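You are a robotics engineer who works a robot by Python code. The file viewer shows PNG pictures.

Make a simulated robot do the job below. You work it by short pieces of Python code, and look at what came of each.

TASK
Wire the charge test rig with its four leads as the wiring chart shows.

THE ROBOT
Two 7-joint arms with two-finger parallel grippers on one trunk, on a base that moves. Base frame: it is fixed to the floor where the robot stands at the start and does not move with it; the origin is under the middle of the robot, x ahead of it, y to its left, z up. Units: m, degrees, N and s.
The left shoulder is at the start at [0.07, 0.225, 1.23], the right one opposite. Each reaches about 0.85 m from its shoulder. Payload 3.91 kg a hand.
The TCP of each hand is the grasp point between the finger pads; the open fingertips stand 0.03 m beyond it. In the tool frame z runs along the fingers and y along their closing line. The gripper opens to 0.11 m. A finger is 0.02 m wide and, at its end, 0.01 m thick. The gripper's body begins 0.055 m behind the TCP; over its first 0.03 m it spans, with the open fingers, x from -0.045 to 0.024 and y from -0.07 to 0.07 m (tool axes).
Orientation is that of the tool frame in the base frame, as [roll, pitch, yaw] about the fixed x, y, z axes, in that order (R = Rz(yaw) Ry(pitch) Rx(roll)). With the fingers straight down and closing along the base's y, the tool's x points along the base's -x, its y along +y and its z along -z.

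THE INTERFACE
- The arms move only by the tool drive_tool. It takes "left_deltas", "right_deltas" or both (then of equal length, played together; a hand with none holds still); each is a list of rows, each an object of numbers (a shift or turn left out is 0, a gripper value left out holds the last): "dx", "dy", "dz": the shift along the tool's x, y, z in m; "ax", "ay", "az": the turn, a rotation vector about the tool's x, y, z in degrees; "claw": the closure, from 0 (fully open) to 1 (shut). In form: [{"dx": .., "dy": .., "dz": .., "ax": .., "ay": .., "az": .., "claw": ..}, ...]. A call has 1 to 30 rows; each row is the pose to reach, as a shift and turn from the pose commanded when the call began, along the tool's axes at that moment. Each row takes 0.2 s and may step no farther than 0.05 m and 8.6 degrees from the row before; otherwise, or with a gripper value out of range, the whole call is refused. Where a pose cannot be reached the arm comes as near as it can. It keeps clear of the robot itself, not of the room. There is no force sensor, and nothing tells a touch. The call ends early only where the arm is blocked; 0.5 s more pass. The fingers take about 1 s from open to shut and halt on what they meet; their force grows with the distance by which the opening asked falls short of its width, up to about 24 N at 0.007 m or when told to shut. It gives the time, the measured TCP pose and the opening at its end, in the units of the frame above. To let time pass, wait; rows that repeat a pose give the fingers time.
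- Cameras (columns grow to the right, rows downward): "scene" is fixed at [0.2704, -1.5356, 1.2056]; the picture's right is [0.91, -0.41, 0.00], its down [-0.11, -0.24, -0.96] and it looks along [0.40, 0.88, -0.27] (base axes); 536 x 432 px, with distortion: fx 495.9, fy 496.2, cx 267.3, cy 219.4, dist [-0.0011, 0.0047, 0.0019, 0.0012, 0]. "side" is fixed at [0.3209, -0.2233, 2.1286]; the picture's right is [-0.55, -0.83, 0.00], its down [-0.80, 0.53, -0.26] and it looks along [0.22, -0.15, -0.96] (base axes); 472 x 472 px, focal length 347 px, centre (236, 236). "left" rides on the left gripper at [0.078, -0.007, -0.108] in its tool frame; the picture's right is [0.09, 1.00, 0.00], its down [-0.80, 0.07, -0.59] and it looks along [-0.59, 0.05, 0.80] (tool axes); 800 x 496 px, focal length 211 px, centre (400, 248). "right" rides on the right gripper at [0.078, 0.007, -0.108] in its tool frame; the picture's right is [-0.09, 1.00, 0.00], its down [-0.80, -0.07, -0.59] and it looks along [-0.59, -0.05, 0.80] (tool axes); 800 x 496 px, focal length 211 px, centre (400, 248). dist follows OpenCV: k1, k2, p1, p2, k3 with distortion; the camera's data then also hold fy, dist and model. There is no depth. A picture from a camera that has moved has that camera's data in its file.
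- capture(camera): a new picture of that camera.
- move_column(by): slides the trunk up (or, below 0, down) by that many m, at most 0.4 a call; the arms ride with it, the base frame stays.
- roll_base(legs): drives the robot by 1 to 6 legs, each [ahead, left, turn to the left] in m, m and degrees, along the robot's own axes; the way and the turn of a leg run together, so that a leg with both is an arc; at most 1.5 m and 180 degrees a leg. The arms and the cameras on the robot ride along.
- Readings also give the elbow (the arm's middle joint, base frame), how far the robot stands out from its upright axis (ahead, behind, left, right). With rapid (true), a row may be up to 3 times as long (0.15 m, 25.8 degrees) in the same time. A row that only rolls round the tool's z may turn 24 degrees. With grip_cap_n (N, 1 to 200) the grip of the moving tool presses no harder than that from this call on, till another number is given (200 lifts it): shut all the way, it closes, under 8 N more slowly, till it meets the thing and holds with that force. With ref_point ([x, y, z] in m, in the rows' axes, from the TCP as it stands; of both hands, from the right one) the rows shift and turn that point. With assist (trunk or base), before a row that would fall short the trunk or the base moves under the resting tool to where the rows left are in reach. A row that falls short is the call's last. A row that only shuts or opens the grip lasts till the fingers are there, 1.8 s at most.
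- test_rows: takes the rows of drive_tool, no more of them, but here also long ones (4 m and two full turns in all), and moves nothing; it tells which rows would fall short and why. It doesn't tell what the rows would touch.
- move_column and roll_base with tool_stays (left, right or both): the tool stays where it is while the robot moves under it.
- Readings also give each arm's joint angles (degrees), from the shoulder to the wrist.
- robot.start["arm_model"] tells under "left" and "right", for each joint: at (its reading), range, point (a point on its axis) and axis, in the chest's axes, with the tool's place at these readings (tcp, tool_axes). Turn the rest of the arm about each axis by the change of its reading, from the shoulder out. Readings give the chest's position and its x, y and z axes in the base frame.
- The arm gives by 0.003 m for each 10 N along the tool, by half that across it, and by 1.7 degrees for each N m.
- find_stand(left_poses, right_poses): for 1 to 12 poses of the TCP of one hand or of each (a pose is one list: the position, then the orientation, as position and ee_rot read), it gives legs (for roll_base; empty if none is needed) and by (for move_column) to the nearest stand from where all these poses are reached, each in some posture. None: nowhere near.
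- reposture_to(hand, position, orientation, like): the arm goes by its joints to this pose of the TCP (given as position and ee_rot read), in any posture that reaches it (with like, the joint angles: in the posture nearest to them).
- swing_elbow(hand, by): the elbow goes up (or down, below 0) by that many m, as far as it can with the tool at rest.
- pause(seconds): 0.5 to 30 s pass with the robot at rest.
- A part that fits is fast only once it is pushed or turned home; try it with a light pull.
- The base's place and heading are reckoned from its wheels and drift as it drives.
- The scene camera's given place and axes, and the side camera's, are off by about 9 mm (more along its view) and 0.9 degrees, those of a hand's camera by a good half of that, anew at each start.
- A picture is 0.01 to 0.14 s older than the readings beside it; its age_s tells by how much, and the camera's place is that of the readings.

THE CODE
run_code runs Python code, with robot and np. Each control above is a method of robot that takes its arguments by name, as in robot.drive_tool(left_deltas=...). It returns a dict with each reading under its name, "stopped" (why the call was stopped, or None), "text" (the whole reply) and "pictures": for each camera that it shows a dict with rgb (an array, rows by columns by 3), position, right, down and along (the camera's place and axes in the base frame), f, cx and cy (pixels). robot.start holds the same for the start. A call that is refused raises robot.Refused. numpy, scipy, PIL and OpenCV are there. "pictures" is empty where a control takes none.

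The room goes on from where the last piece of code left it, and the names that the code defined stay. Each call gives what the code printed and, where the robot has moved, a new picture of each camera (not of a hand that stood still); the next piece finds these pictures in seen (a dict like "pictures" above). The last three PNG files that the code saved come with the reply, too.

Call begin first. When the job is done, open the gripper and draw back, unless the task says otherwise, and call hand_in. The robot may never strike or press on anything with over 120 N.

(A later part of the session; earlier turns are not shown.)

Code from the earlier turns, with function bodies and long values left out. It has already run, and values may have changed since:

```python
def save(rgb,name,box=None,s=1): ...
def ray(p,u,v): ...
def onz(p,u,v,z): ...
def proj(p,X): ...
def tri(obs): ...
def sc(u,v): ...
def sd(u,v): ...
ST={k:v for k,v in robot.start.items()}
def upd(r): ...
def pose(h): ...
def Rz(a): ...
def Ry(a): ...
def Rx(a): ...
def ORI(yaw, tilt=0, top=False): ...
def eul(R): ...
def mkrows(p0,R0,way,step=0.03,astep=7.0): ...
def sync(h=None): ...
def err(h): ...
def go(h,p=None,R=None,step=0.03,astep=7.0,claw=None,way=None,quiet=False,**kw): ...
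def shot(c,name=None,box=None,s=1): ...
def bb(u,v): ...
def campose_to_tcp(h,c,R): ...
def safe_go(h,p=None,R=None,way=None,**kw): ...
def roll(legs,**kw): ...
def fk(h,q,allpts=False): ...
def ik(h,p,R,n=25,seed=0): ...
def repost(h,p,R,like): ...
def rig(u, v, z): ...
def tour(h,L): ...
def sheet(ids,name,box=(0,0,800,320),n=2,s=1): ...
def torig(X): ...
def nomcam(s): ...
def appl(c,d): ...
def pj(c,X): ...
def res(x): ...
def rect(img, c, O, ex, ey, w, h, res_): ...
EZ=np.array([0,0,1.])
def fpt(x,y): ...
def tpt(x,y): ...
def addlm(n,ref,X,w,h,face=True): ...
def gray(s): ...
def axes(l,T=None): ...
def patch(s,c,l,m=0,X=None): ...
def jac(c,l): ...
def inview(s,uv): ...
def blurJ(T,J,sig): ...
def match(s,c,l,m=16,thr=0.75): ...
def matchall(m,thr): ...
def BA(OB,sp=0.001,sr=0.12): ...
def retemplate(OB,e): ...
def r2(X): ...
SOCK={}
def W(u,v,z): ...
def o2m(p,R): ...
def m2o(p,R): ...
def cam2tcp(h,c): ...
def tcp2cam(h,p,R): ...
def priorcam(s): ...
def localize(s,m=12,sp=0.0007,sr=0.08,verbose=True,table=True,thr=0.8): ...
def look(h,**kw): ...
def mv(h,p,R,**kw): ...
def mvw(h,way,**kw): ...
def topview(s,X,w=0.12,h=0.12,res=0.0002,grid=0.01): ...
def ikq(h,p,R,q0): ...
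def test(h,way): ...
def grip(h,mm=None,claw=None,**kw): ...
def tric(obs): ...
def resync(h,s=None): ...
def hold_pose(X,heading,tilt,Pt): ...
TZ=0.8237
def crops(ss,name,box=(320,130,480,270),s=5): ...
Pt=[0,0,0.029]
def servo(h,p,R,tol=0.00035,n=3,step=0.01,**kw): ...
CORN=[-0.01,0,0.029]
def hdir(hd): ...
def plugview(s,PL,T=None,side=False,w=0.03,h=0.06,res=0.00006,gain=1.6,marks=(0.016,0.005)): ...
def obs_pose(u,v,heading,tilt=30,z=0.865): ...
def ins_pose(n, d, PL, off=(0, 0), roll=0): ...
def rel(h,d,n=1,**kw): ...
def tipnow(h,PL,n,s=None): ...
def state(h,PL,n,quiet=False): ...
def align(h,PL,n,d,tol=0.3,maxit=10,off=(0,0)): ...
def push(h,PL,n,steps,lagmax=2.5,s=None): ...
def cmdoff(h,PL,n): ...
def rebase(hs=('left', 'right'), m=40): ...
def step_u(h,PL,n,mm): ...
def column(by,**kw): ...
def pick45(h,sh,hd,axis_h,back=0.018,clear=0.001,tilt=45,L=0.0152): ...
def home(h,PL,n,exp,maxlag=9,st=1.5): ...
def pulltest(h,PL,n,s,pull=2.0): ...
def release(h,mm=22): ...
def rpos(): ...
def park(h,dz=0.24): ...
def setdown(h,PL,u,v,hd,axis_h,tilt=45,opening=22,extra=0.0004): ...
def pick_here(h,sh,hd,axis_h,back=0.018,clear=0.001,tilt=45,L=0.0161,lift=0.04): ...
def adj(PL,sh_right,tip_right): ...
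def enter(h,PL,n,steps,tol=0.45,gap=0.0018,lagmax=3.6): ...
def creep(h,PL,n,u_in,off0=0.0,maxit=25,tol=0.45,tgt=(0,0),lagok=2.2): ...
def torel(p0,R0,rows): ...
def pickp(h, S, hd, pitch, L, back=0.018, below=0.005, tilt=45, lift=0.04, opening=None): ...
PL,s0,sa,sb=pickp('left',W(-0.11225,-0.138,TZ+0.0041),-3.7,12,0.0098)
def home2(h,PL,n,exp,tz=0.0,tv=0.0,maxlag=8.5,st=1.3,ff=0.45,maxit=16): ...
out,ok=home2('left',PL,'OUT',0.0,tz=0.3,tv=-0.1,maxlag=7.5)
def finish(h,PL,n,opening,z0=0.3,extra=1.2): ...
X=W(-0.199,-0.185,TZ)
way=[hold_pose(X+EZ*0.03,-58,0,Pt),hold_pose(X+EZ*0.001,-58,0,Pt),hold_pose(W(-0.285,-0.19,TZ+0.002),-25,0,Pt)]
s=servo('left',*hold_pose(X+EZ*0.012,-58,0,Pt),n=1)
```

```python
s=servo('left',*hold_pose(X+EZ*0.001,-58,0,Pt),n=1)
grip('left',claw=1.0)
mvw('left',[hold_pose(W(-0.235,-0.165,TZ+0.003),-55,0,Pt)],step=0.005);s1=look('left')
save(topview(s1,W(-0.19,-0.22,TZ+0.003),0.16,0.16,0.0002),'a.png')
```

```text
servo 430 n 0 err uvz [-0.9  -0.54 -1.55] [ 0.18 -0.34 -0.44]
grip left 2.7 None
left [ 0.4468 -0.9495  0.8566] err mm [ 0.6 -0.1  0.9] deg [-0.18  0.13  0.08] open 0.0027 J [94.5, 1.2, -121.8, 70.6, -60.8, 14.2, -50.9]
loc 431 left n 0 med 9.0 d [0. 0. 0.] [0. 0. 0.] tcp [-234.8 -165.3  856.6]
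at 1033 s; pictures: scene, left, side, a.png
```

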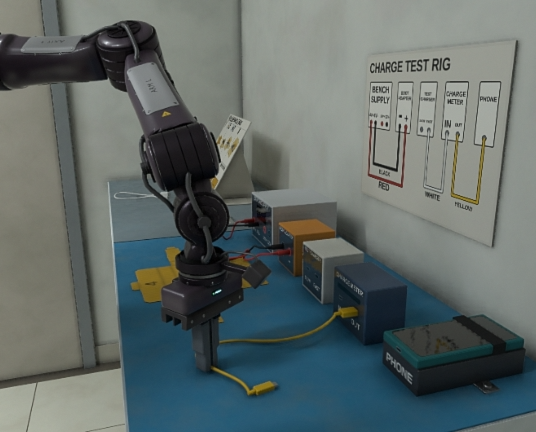

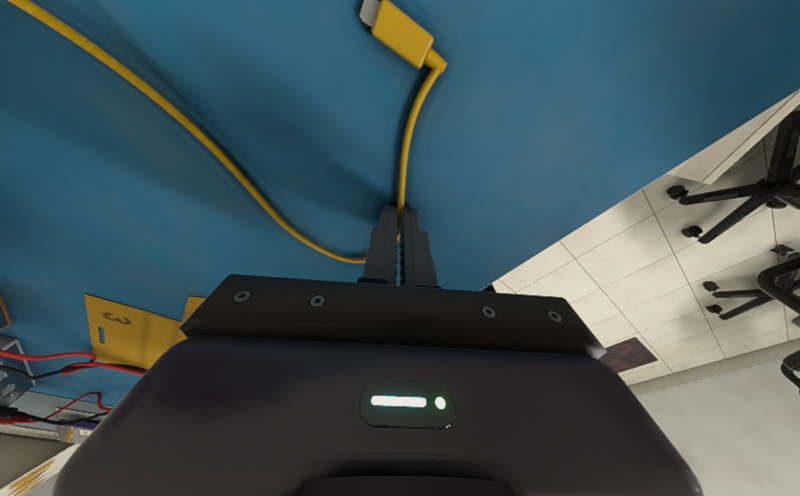

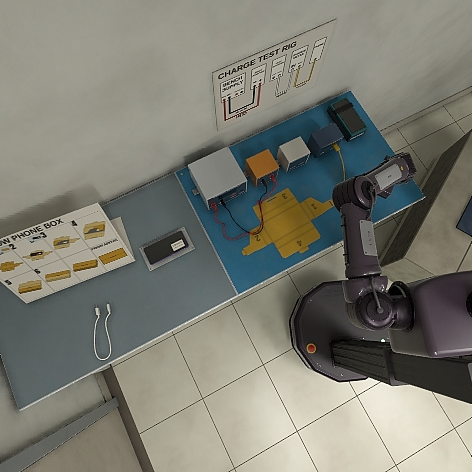

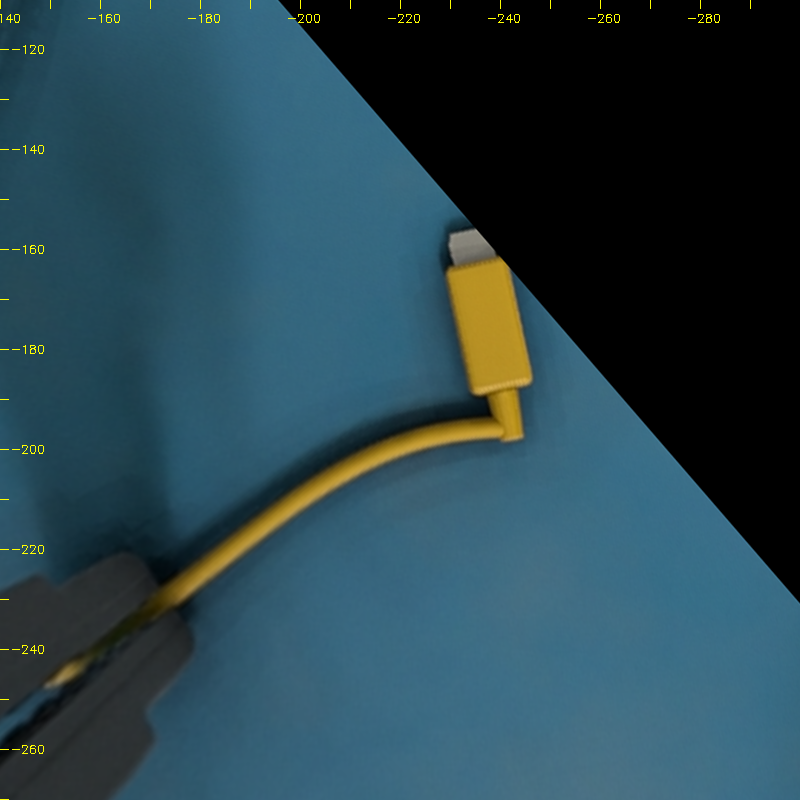

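```python
grip('left',20);resync('left')
mvw('left',[hold_pose(W(-0.235,-0.165,TZ+0.04),-55,0,Pt),hold_pose(W(-0.2,-0.18,TZ+0.05),0,35,Pt)],step=0.012)
PLc=dict(sh=np.array([0.0069,0,0.0385]),a=np.array([0.7071,0,0.7071]),len=0.007)
ww=[hold_pose(W(-0.18,-0.238,TZ+0.03),11,45,CORN),hold_pose(W(-0.18,-0.238,TZ+0.001),11,45,CORN),ins_pose('PH',0.04,PLc),ins_pose('PH',-0.02,PLc)]
print(test('left',[m2o(*w) for w in ww]))
print(test('right',[m2o(*w) for w in ww]))
for w in ww: print(ikq('right',*m2o(*w),np.array([100,50,-115,100,-50,-25,-40.])))
print(r2(SOCK['PH']),ST['right_joint angles'],rpos())
```

```text
grip left 19.8 None
loc 432 left n 0 med 9.0 d [0. 0. 0.] [0. 0. 0.] tcp [-234.9 -165.3  857.3]
left [ 0.4612 -0.9659  0.8983] err mm [-1.   1.   0.8] deg [-0.08  0.01  0.22] open 0.0198 J [95.2, -3.6, -116.9, 81.1, -74.6, -24.3, 19.4]
left hand would fall short: row 3, 11 (row 3: the arm would meet the robot's body; short by 0.011 m and 2.0 degrees; the last pose is in reach with the trunk moved by -0.1 m; with assist the robot looks for a place from which the rows are in reach)
right hand would fall short: row 15, 16, 17, 18, 19, 20, 21, 22, 23 (row 15: the arm would meet the other arm; short by 0.003 m and 0.0 degrees; another posture of the arm reaches the last pose; with assist the robot looks for a place from which the rows are in reach)
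(array([  86.,   37., -116.,   97.,  -19.,  -23.,  -76.]), np.float64(0.0))
(array([  83.,   35., -118.,   93.,  -15.,  -23.,  -78.]), np.float64(0.0))
(array([  85.,   18., -113.,   65.,  -25.,  -15.,  -66.]), np.float64(0.0))
(array([  82.,    3., -114.,   39.,  -25.,   -3.,  -68.]), np.float64(0.0))
[   0.4284 -269.068   867.9393] [83.6, 119.1, -71.1, 135.6, -50.9, 14.4, -88.1] [-0.7135  0.0294  1.2298]
at 1036 s; pictures: scene, left, side
```

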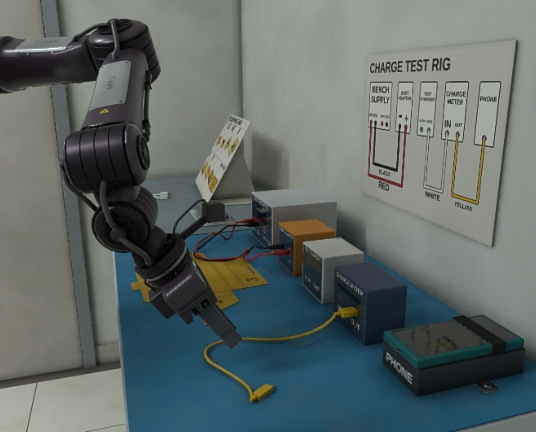

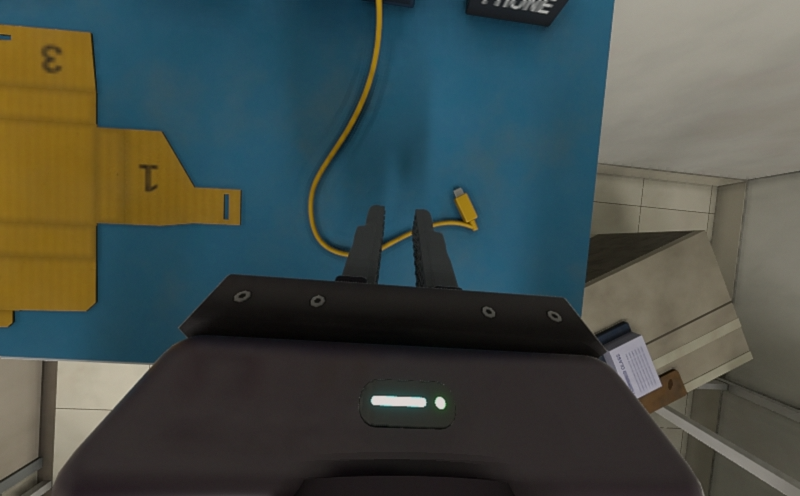

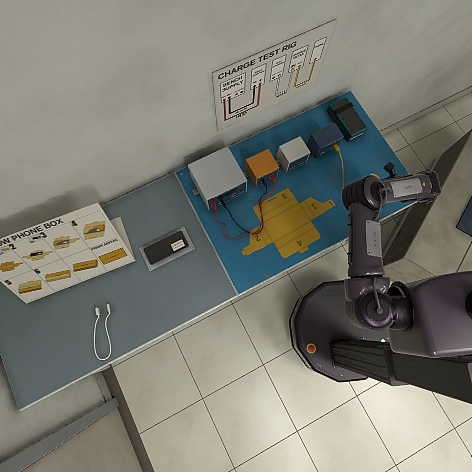

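```python
mvw('left',[hold_pose(W(-0.22,-0.12,TZ+0.12),0,40,Pt),hold_pose(W(-0.22,0.0,TZ+0.18),-20,45,Pt)],step=0.02)
roll([[0,0,22.5]]);print(rpos(),r2(o2m(*pose('left'))[0]),r2(o2m(*pose('right'))[0]))
mvw('right',[hold_pose(W(-0.2,-0.24,TZ+0.10),10,45,Pt)],step=0.02)
rebase(('right','left'));rebase(('right','left'),m=12)
print(ST['right_joint angles'],rpos())
```

```text
left [ 0.4659 -0.7794  1.0233] err mm [-0.7 -0.8 -0.9] deg [-0.11 -0.05 -0.09] open 0.0198 J [127.1, 36.6, -128.9, 138.5, -64.4, -36.0, 7.8]
None [0.002, -0.6857, -7.1] [0.4655, -0.5854, 1.0242] [0.3486, -1.0983, 1.1036]
[-0.7125  0.0323  1.2335] [-268.1215  198.0027 1024.2   ] [-310.2065 -326.3644 1103.6   ]
right [ 0.4464 -1.0323  0.9451] err mm [-3.2 -3.   0.9] deg [ 0.01 -0.2   0.18] open 0.0399 J [66.9, 86.4, -89.5, 127.0, -26.4, -30.9, -79.6]
loc 433 right n 13 med 0.07 d [ 2.9  2.1 -1.2] [-0.11  0.12  0.65] tcp [-224.5 -250.6  945.3]
loc 434 left n 20 med 0.07 d [ 4.  -0.5  0. ] [0.06 0.09 0.58] tcp [-267.   192.9 1024. ]
rebase yaw -0.62 shift at rig [-0.9 -6.4  0. ]
loc 435 right n 14 med 0.07 d [-0.4 -1.2 -0.5] [-0.15  0.02  0.04] tcp [-224.5 -250.7  945.3]
loc 436 left n 20 med 0.06 d [ 0.5  1.1 -0.5] [ 0.11  0.   -0.03] tcp [-267.   192.9 1024. ]
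rebase yaw 0.0 shift at rig [ 0. -0.  0.]
[66.9, 86.4, -89.5, 127.0, -26.4, -30.9, -79.6] [-0.7111  0.0338  1.2324]
at 1044 s; pictures: scene, right, left, side
```

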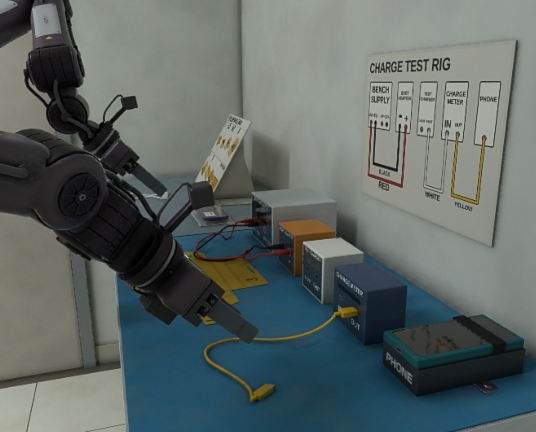

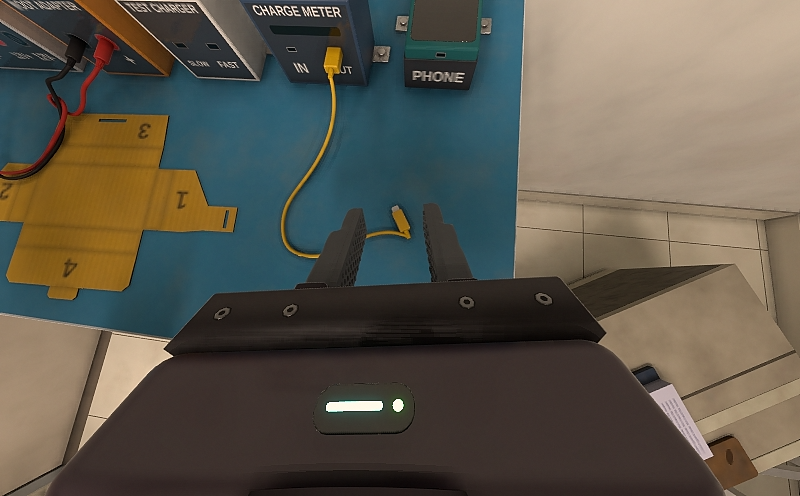

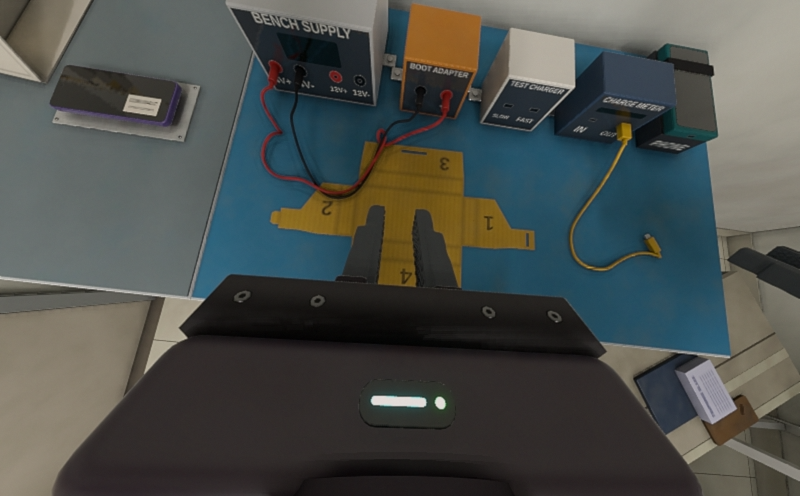

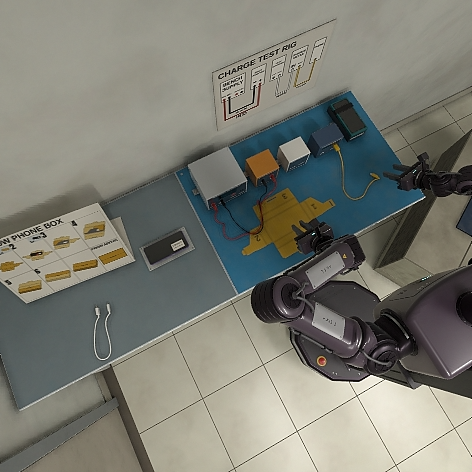

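```python
upd(robot.swing_elbow(hand='right',by=0.12));sync();print(ST['right_joint angles'])
grip('right',28)
def views3(h,u,v,hd):
    ss=[];c=W(u,v,TZ)
    for d,t in((0.03,22),(-0.02,45),(-0.085,52)):
        mvw(h,[hold_pose(c+hdir(hd)*d+EZ*0.028,hd,t,CORN)],step=0.015,quiet=True);ss.append(resync(h))
    for x in ss: print(r2(x['c'][0]).round(1))
    return ss
ss=views3('right',-0.163,-0.235,8)
save(np.hstack([topview(x,W(-0.172,-0.237,TZ+0.0065),0.035,0.06,0.00007) for x in ss]),'a.png')
```

```text
[115.1, 83.9, -140.2, 126.9, -22.9, -30.3, -77.1]
grip right 28.2 None
loc 437 right n 5 med 0.11 d [-0.2  1.1  0. ] [ 0.    0.06 -0.11] tcp [-134.6 -232.3  883. ]
loc 438 right n 13 med 0.06 d [-0.2  0.4 -0.9] [ 0.   -0.02 -0.  ] tcp [-194.8 -238.5  879.5]
loc 439 right n 14 med 0.08 d [ 0.3  0.6 -1.2] [-0.09 -0.02  0.03] tcp [-264.2 -250.1  878.3]
[-105.6 -238.9 1004.6]
[-214.4 -253.1 1002.3]
[-299.6 -265.3  997.5]
at 1054 s; pictures: scene, right, side, a.png
```

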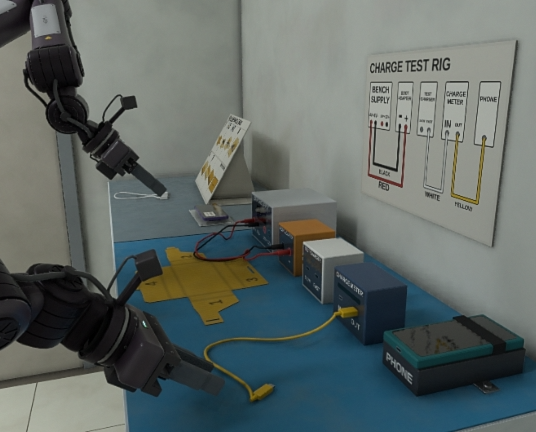

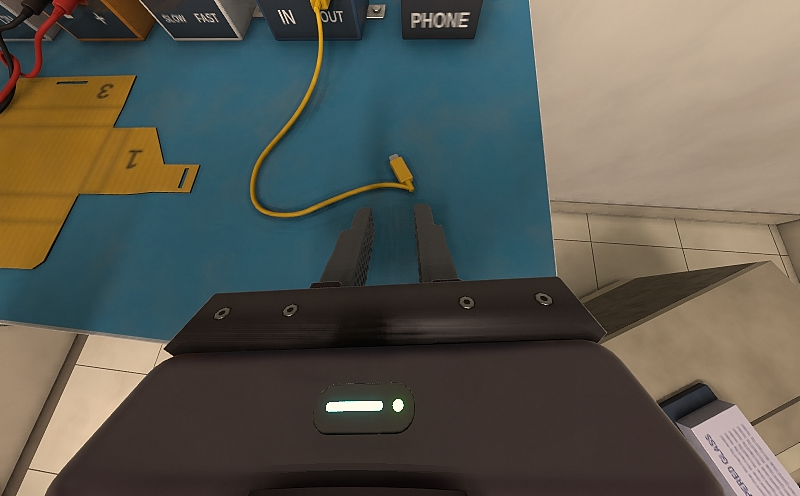

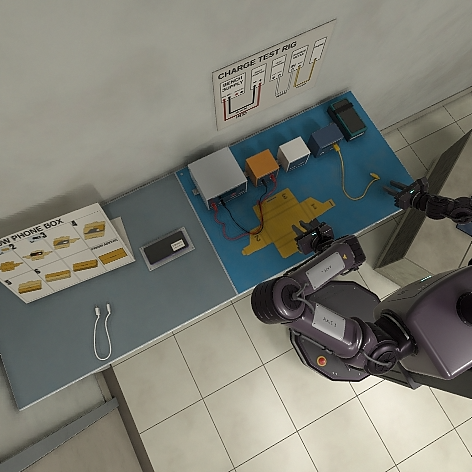

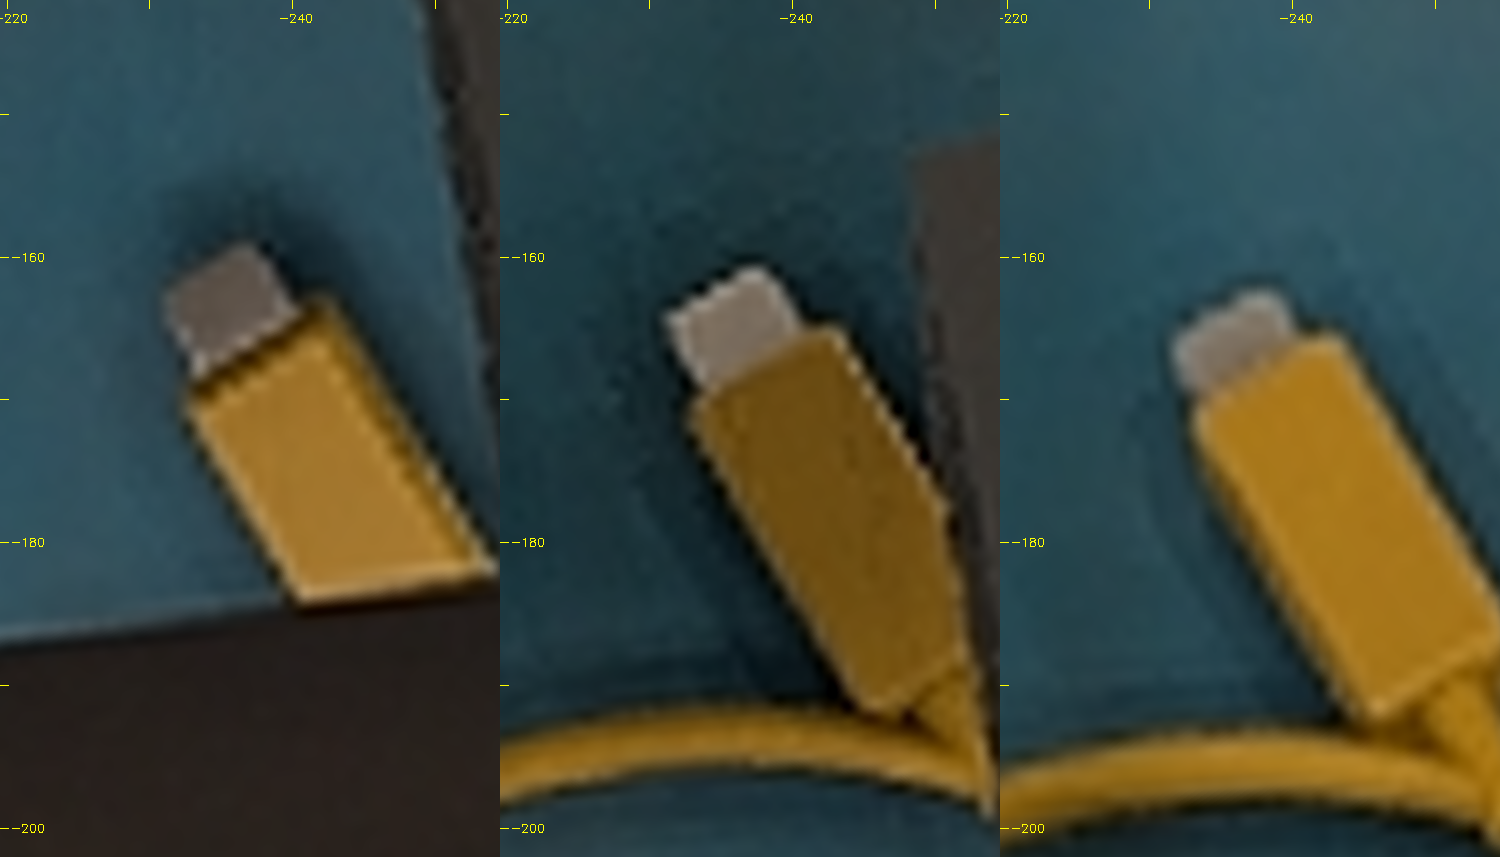

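```python
grip('right',20)
PL,s0,sa,sb=pickp('right',W(-0.1677,-0.2382,TZ+0.0031),30,0,0.0065,back=0.011,lift=0.006)
save(np.hstack([plugview(x,PL,marks=(0.0065,0.006)) for x in (s0,sa,sb)]),'a.png')
```

```text
grip right 20.0 None
corner [-177.2191 -243.7125  824.7   ]
right [ 0.4849 -1.0364  0.8755] err mm [ 2.   0.2 -1.8] deg [-0.03 -0.12  0.09] open 0.02 J [86.6, 76.6, -120.8, 108.3, -11.8, -7.2, -98.5]
 servo 440 n 6 err uvz [ 0.41  0.23 -1.38] [-0.01  0.01  0.04]
 servo 441 n 5 err uvz [-0.31 -0.27 -0.53] [-0.01 -0.07  0.02]
grip right 11.6 None
loc 442 right n 5 med 0.12 d [ 0.2  1.2 -0.5] [-0.02 -0.1   0.07] tcp [-189.1 -250.3  851.8]
{'sh': array([-0.0003,  0.0003,  0.0351]), 'a': array([0.7069, 0.0002, 0.7073]), 'len': 0.0065}
right [ 0.483  -1.0362  0.8581] err mm [0.3 0.2 0.3] deg [-0.06 -0.12  0.08] open 0.0116 J [83.8, 74.9, -121.2, 106.2, -8.7, -7.1, -99.1]
loc 443 right n 6 med 0.11 d [ 0.4  0.2 -0. ] [-0.01 -0.04  0.07] tcp [-189.4 -250.9  857.8]
open 0.0116
at 1060 s; pictures: scene, right, side, a.png
```

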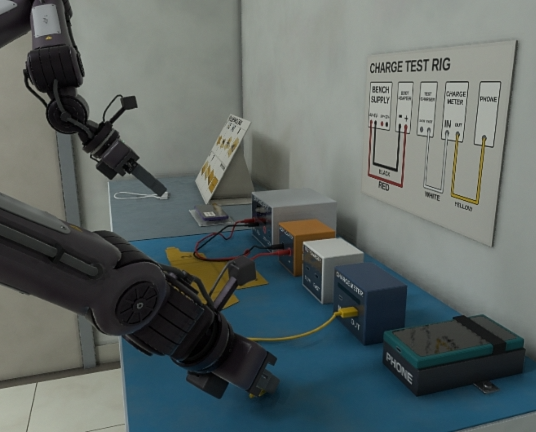

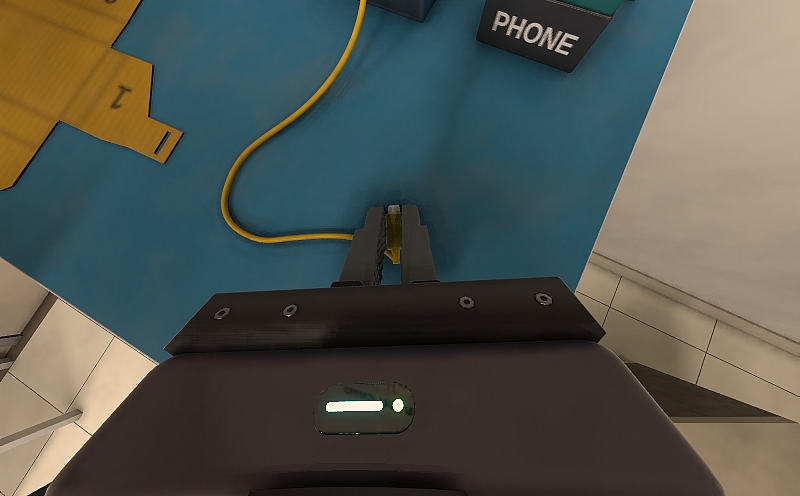

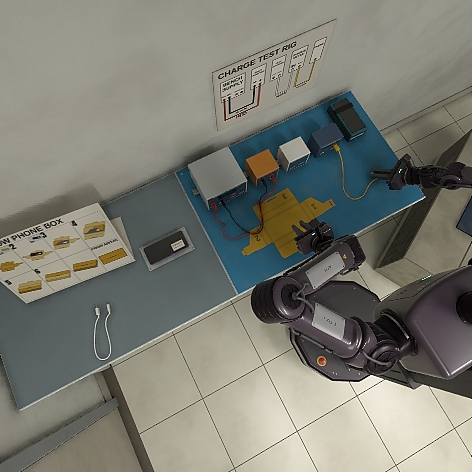

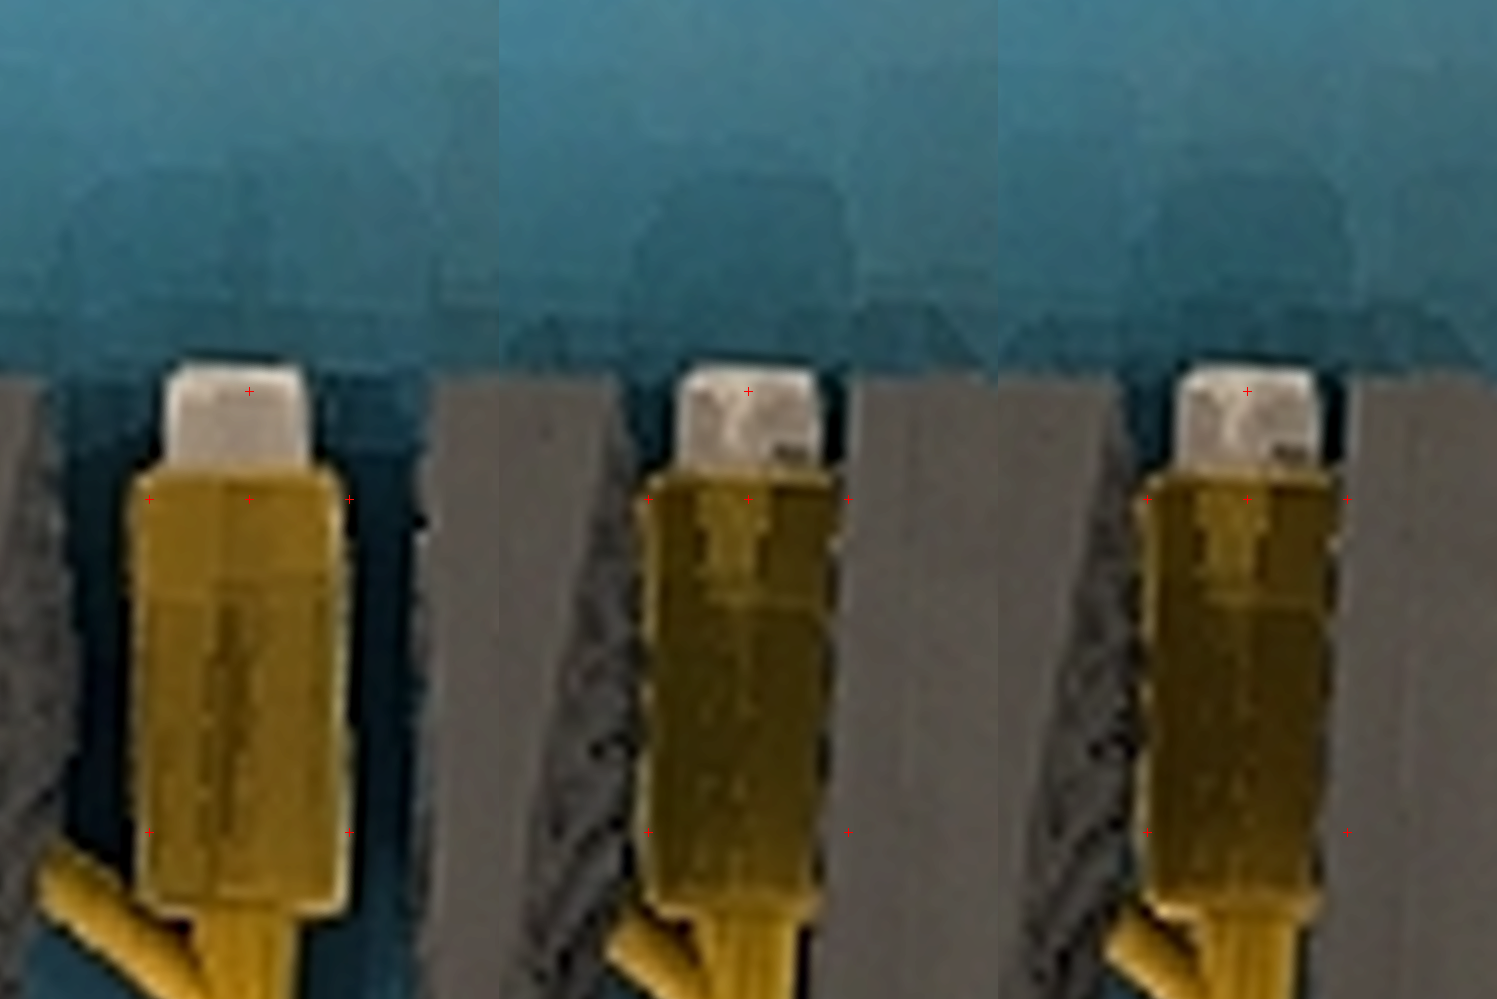

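```python
PL['sh']=PL['sh']+PL['a']*0.0007;PL['len']=0.007
way=[hold_pose(W(-0.14,-0.255,TZ+0.009),-10,45,PL['sh']),hold_pose(W(-0.10,-0.275,TZ+0.009),-35,45,PL['sh']),hold_pose(W(-0.075,-0.27,TZ+0.009),-8,45,PL['sh'])]
print(test('right',[m2o(*w) for w in way]))
mvw('right',way,step=0.008,astep=5)
s=setdown('right',PL,-0.07,-0.268,-8,0.0031,opening=24)
mvw('right',[hold_pose(W(-0.082,-0.266,TZ+0.03),-4,45,CORN)],step=0.01);s=resync('right')
save(topview(s,W(-0.10,-0.25,TZ+0.006),0.10,0.10,0.0001),'a.png')
```

```text
every row is in reach
right [ 0.5689 -1.0625  0.8579] err mm [0.1 1.8 0.2] deg [-0.03 -0.1   0.16] open 0.011 J [77.7, 57.9, -108.4, 95.0, -22.4, -36.9, -61.9]
 servo 444 n 6 err uvz [-0.39  1.09  0.41] [-0.08  0.11 -0.03]
 servo 445 n 6 err uvz [ 0.32 -0.4  -0.32] [-0.04  0.06 -0.03]
grip right 24.1 None
loc 446 right n 6 med 0.06 d [-0.6 -0.3 -0.1] [-0.02  0.06  0.06] tcp [ -95.3 -265.   851.9]
right [ 0.5746 -1.0616  0.8828] err mm [1.  1.9 1.5] deg [ 0.05 -0.11 -0.17] open 0.0241 J [80.1, 59.7, -107.9, 96.4, -23.5, -33.5, -64.9]
loc 447 right n 12 med 0.08 d [1.  0.4 0.4] [-0.09  0.02  0.02] tcp [ -95.4 -264.   882.7]
at 1069 s; pictures: scene, right, side, a.png
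```

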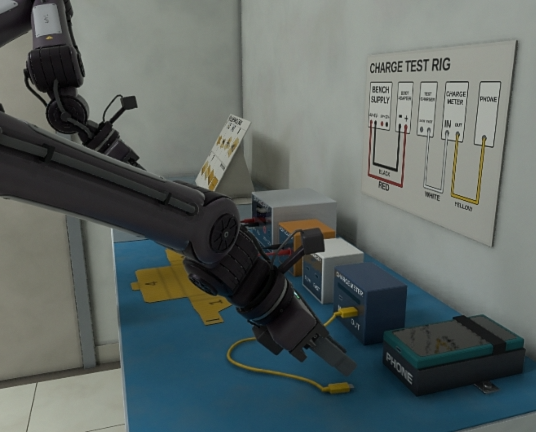

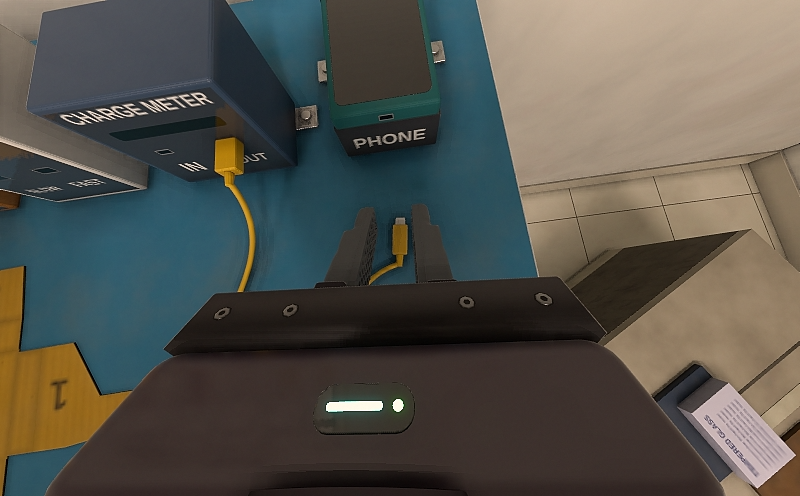

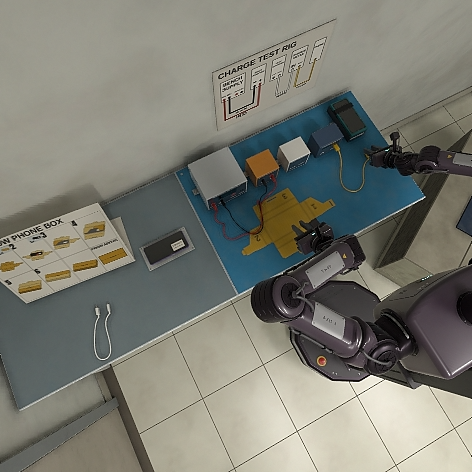

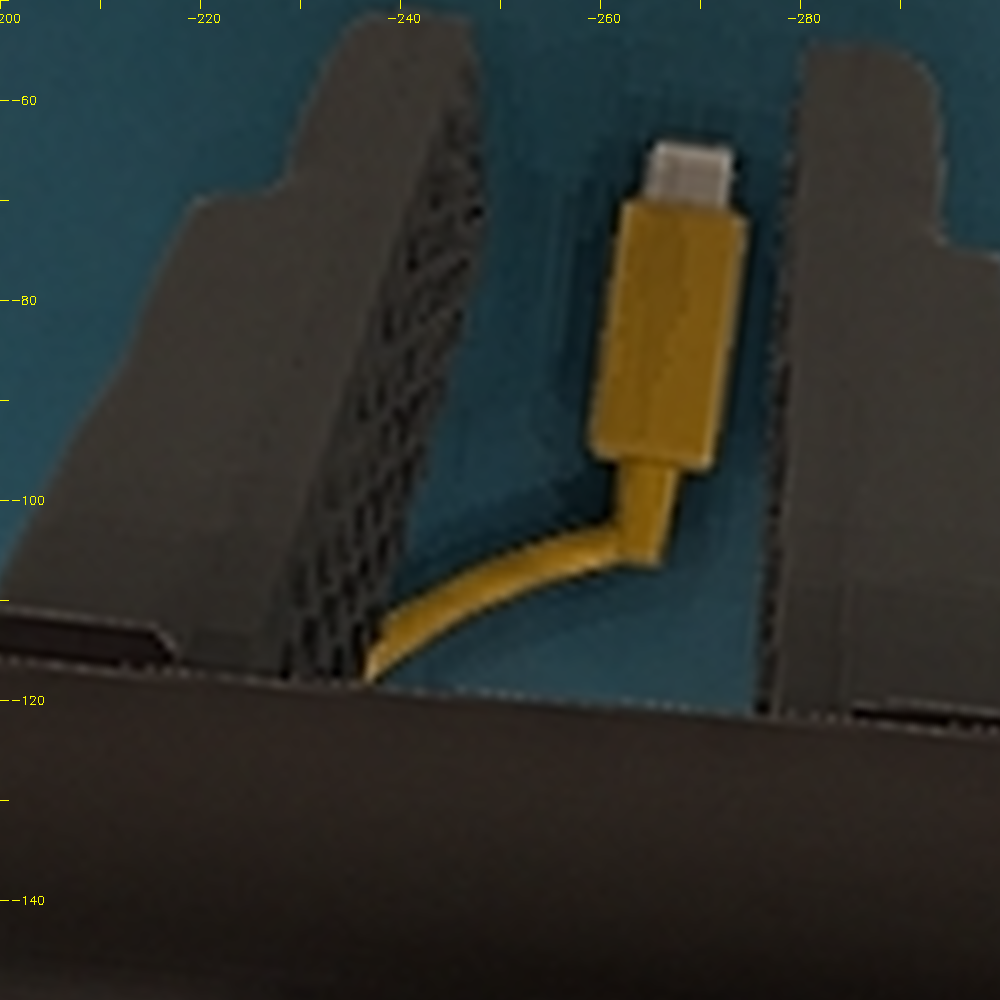

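```python
def views3(h,u,v,hd,ds=((0.01,22),(-0.025,42),(-0.085,50))):
    ss=[];c=W(u,v,TZ)
    for d,t in ds:
        mvw(h,[hold_pose(c+hdir(hd)*d+EZ*0.028,hd,t,CORN)],step=0.015,quiet=True);upd(robot.pause(seconds=0.5));ss.append(resync(h))
    for x in ss: print(r2(x['c'][0]).round(1))
    return ss
grip('right',36)
ss=views3('right',-0.0707,-0.2685,-7)
save(np.hstack([topview(x,W(-0.082,-0.267,TZ+0.006),0.03,0.05,0.00006) for x in ss]),'a.png')
```

```text
grip right 36.4 None
loc 448 right n 0 med 9.0 d [0. 0. 0.] [0. 0. 0.] tcp [ -60.3 -270.8  882. ]
loc 449 right n 10 med 0.07 d [ 0.1  0.6 -0.6] [-0.09 -0.02  0.03] tcp [-110.  -263.8  879.5]
loc 450 right n 11 med 0.12 d [-0.1  0.3 -0.2] [-0.08  0.04 -0.01] tcp [-169.5 -255.7  876.7]
[ -34.4 -285.1 1003.7]
[-125.9 -273.1 1003.4]
[-203.6 -262.   997.1]
at 1076 s; pictures: scene, right, side, a.png
```

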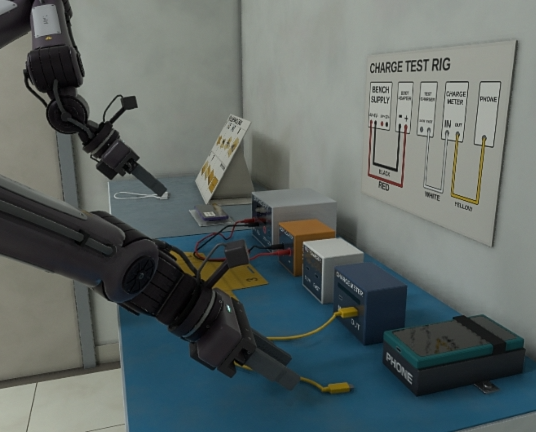

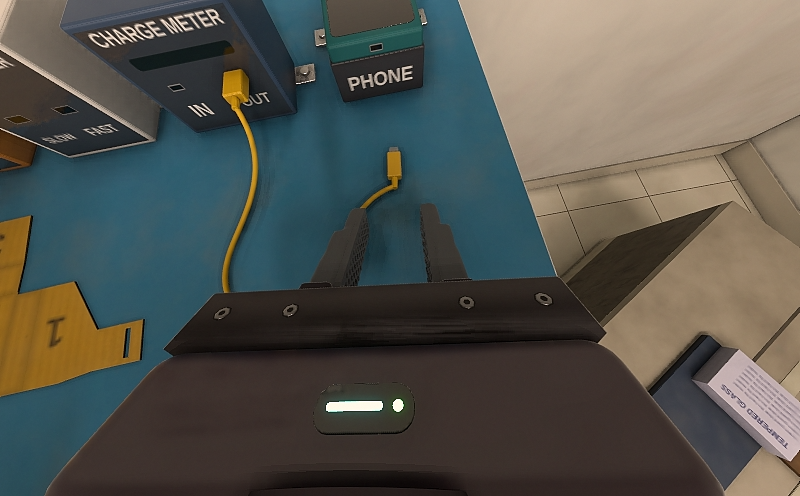

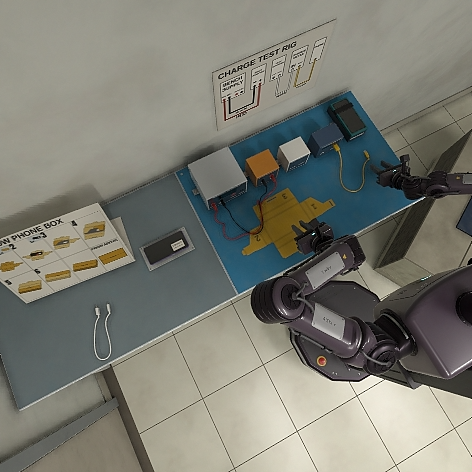

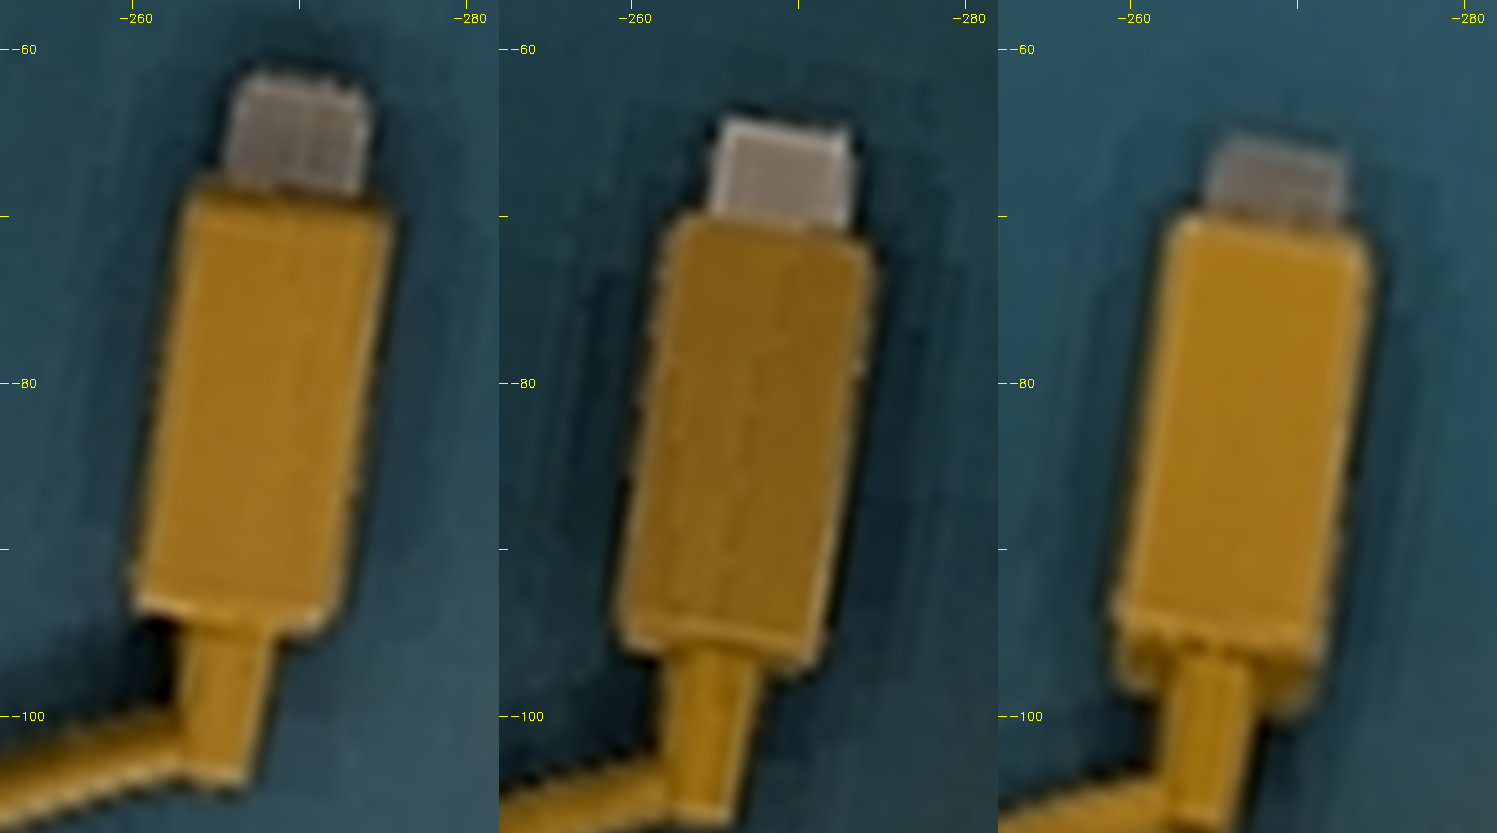

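```python
grip('right',22)
PL,s0,sa,sb=pickp('right',W(-0.0707,-0.2684,TZ+0.00325),-7.3,0,0.0071,back=0.0175,lift=0.04)
save(np.hstack([plugview(x,PL,marks=(0.0071,0.006)) for x in (s0,sa,sb)]),'a.png')
```

```text
grip right 22.0 None
corner [ -88.0611 -266.1991  824.7   ]
right [ 0.5682 -1.0636  0.8769] err mm [ 0.4 -1.5 -0.4] deg [ 0.    0.   -0.04] open 0.022 J [81.0, 59.6, -109.2, 97.7, -25.1, -36.5, -60.7]
 servo 451 n 7 err uvz [-0.   -0.35  0.34] [-0.   -0.03  0.02]
 servo 452 n 6 err uvz [ 0.07 -0.85  0.71] [ 0.01 -0.06 -0.05]
 servo 453 n 6 err uvz [ 0.2  -0.05 -0.21] [-0.01 -0.02 -0.04]
grip right 11.3 None
loc 454 right n 6 med 0.09 d [ 0.1  0.4 -0.6] [-0.06  0.07  0.1 ] tcp [-101.5 -263.7  852. ]
{'sh': array([0.0043, 0.0008, 0.0397]), 'a': array([ 0.7072, -0.0005,  0.707 ]), 'len': 0.0071}
right [ 0.5685 -1.0617  0.893 ] err mm [ 0.8 -0.4  1. ] deg [-0.04  0.   -0.01] open 0.0113 J [81.6, 60.4, -106.9, 99.1, -28.2, -36.7, -60.0]
loc 455 right n 11 med 0.06 d [-0.1  1.  -0.1] [-0.09 -0.01  0.02] tcp [-101.8 -263.5  893.2]
open 0.0113
at 1083 s; pictures: scene, right, side, a.png
```

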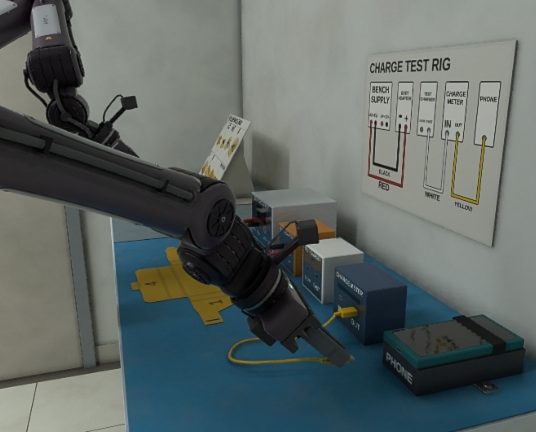

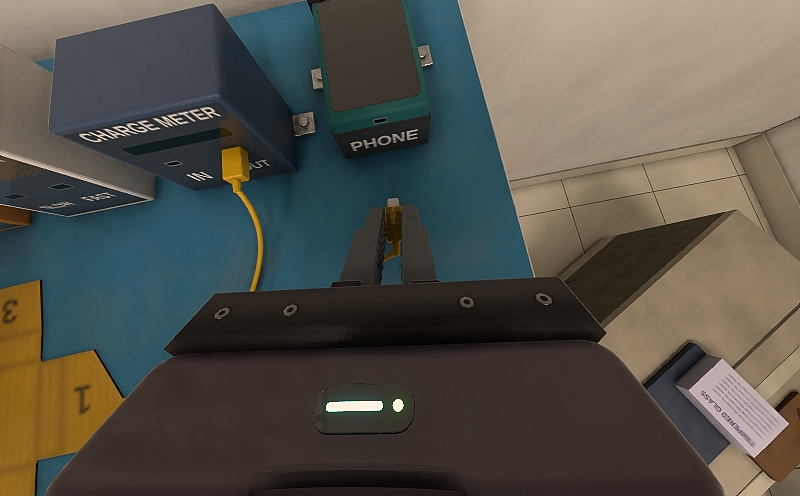

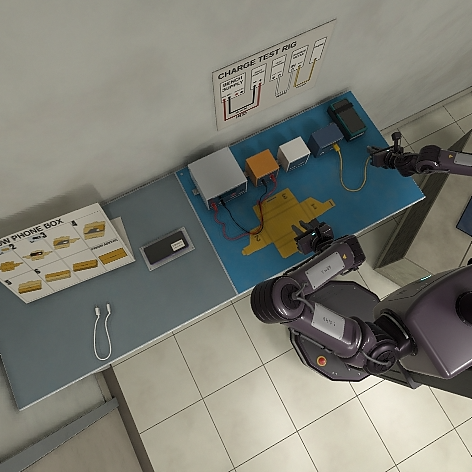

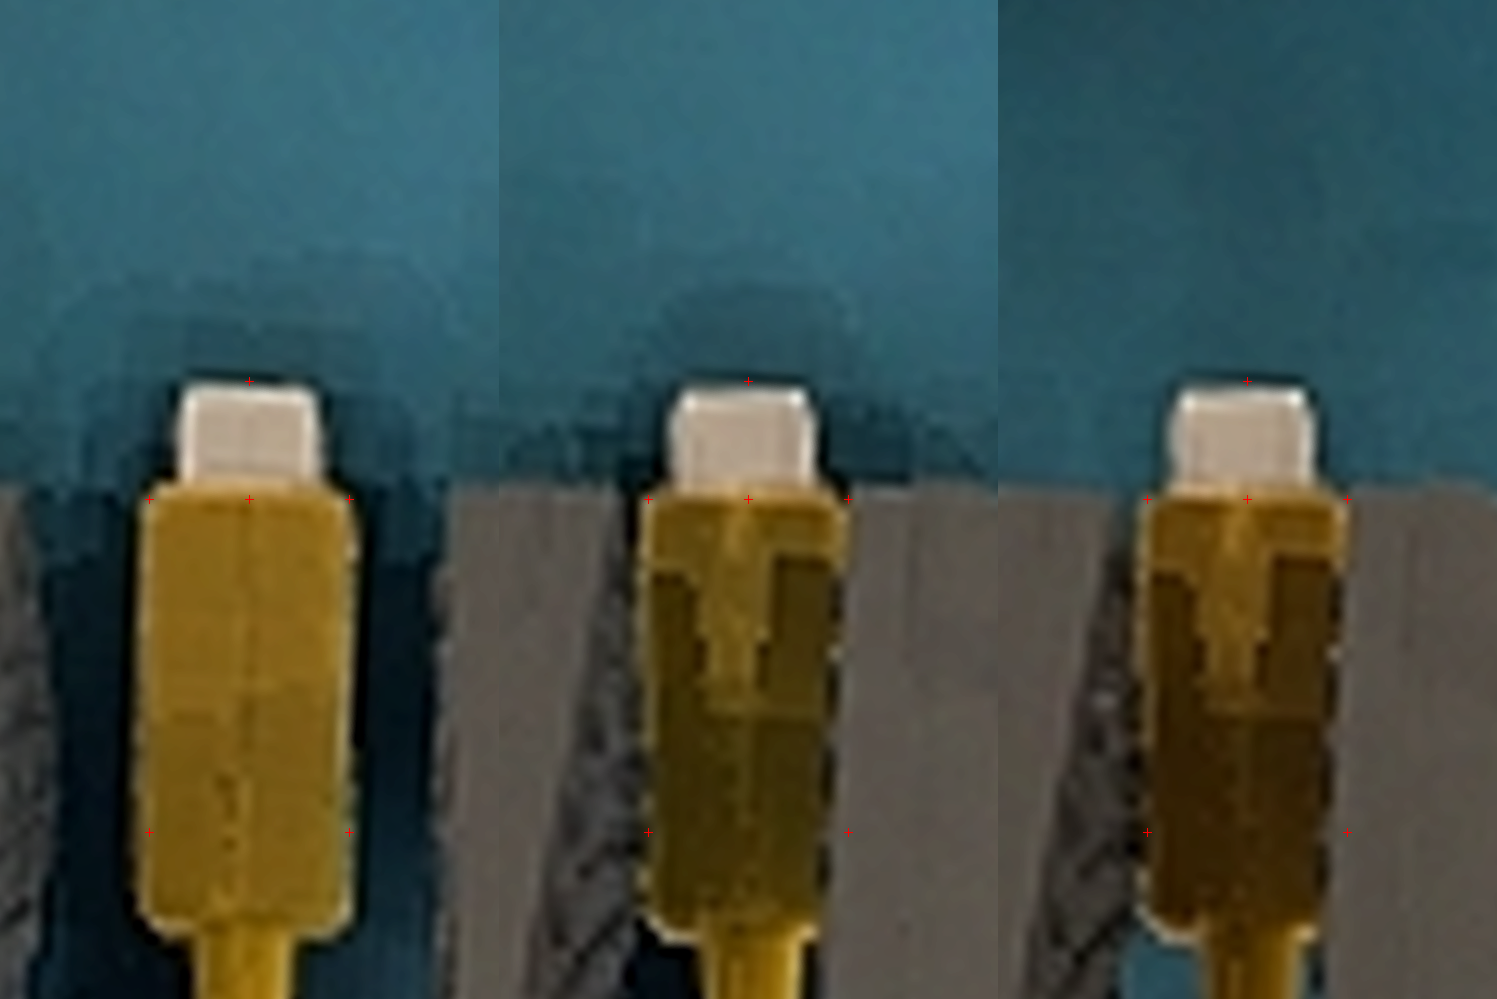

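```python
adj(PL,-0.3,-0.3);PL['sh']=PL['sh']-PL['a']*0.0003
print(test('right',[m2o(*ins_pose('PH',0.03,PL)),m2o(*ins_pose('PH',-0.02,PL))]))
mvw('right',[ins_pose('PH',0.03,PL)],step=0.01);resync('right')
go('right',*m2o(*ins_pose('PH',PL['len']+0.007,PL)),step=0.01,quiet=True);upd(robot.pause(seconds=0.5))
s=align('right',PL,'PH',PL['len']+0.0025,tol=0.3,maxit=8)
print(cmdoff('right',PL,'PH'),ST['right_joint angles'])
save(plugview(s,PL,marks=(0.0071,0.006),gain=2.0),'a.png')
x=shot('scene');save(x['rgb'],'b.png',box=(350,320,440,390),s=10)
```

```text
every row is in reach
right [ 0.6088 -1.0718  0.8932] err mm [1.1 0.6 0.2] deg [0.08 0.08 0.23] open 0.0113 J [81.7, 56.8, -107.4, 89.0, -24.0, -25.3, -69.0]
loc 456 right n 8 med 0.05 d [ 0.3  0.2 -0.6] [-0.02  0.01  0.07] tcp [ -60.6 -268.9  893.8]
  id 457 n 4 shoulder u, tip v z [-13.42  -0.81  -0.19] yaw,pitch,roll [ 0.11  0.28 -0.04] open 11.3
  id 458 n 4 shoulder u, tip v z [-10.39   0.18   0.53] yaw,pitch,roll [ 0.17  0.26 -0.06] open 11.3
  id 459 n 4 shoulder u, tip v z [-10.23  -0.05   0.21] yaw,pitch,roll [ 0.17  0.26 -0.07] open 11.3
[-10.1    0.61  -0.21] [81.2, 53.8, -106.8, 84.0, -23.7, -23.5, -69.4]
at 1087 s; pictures: scene, right, side, a.png, b.png
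```

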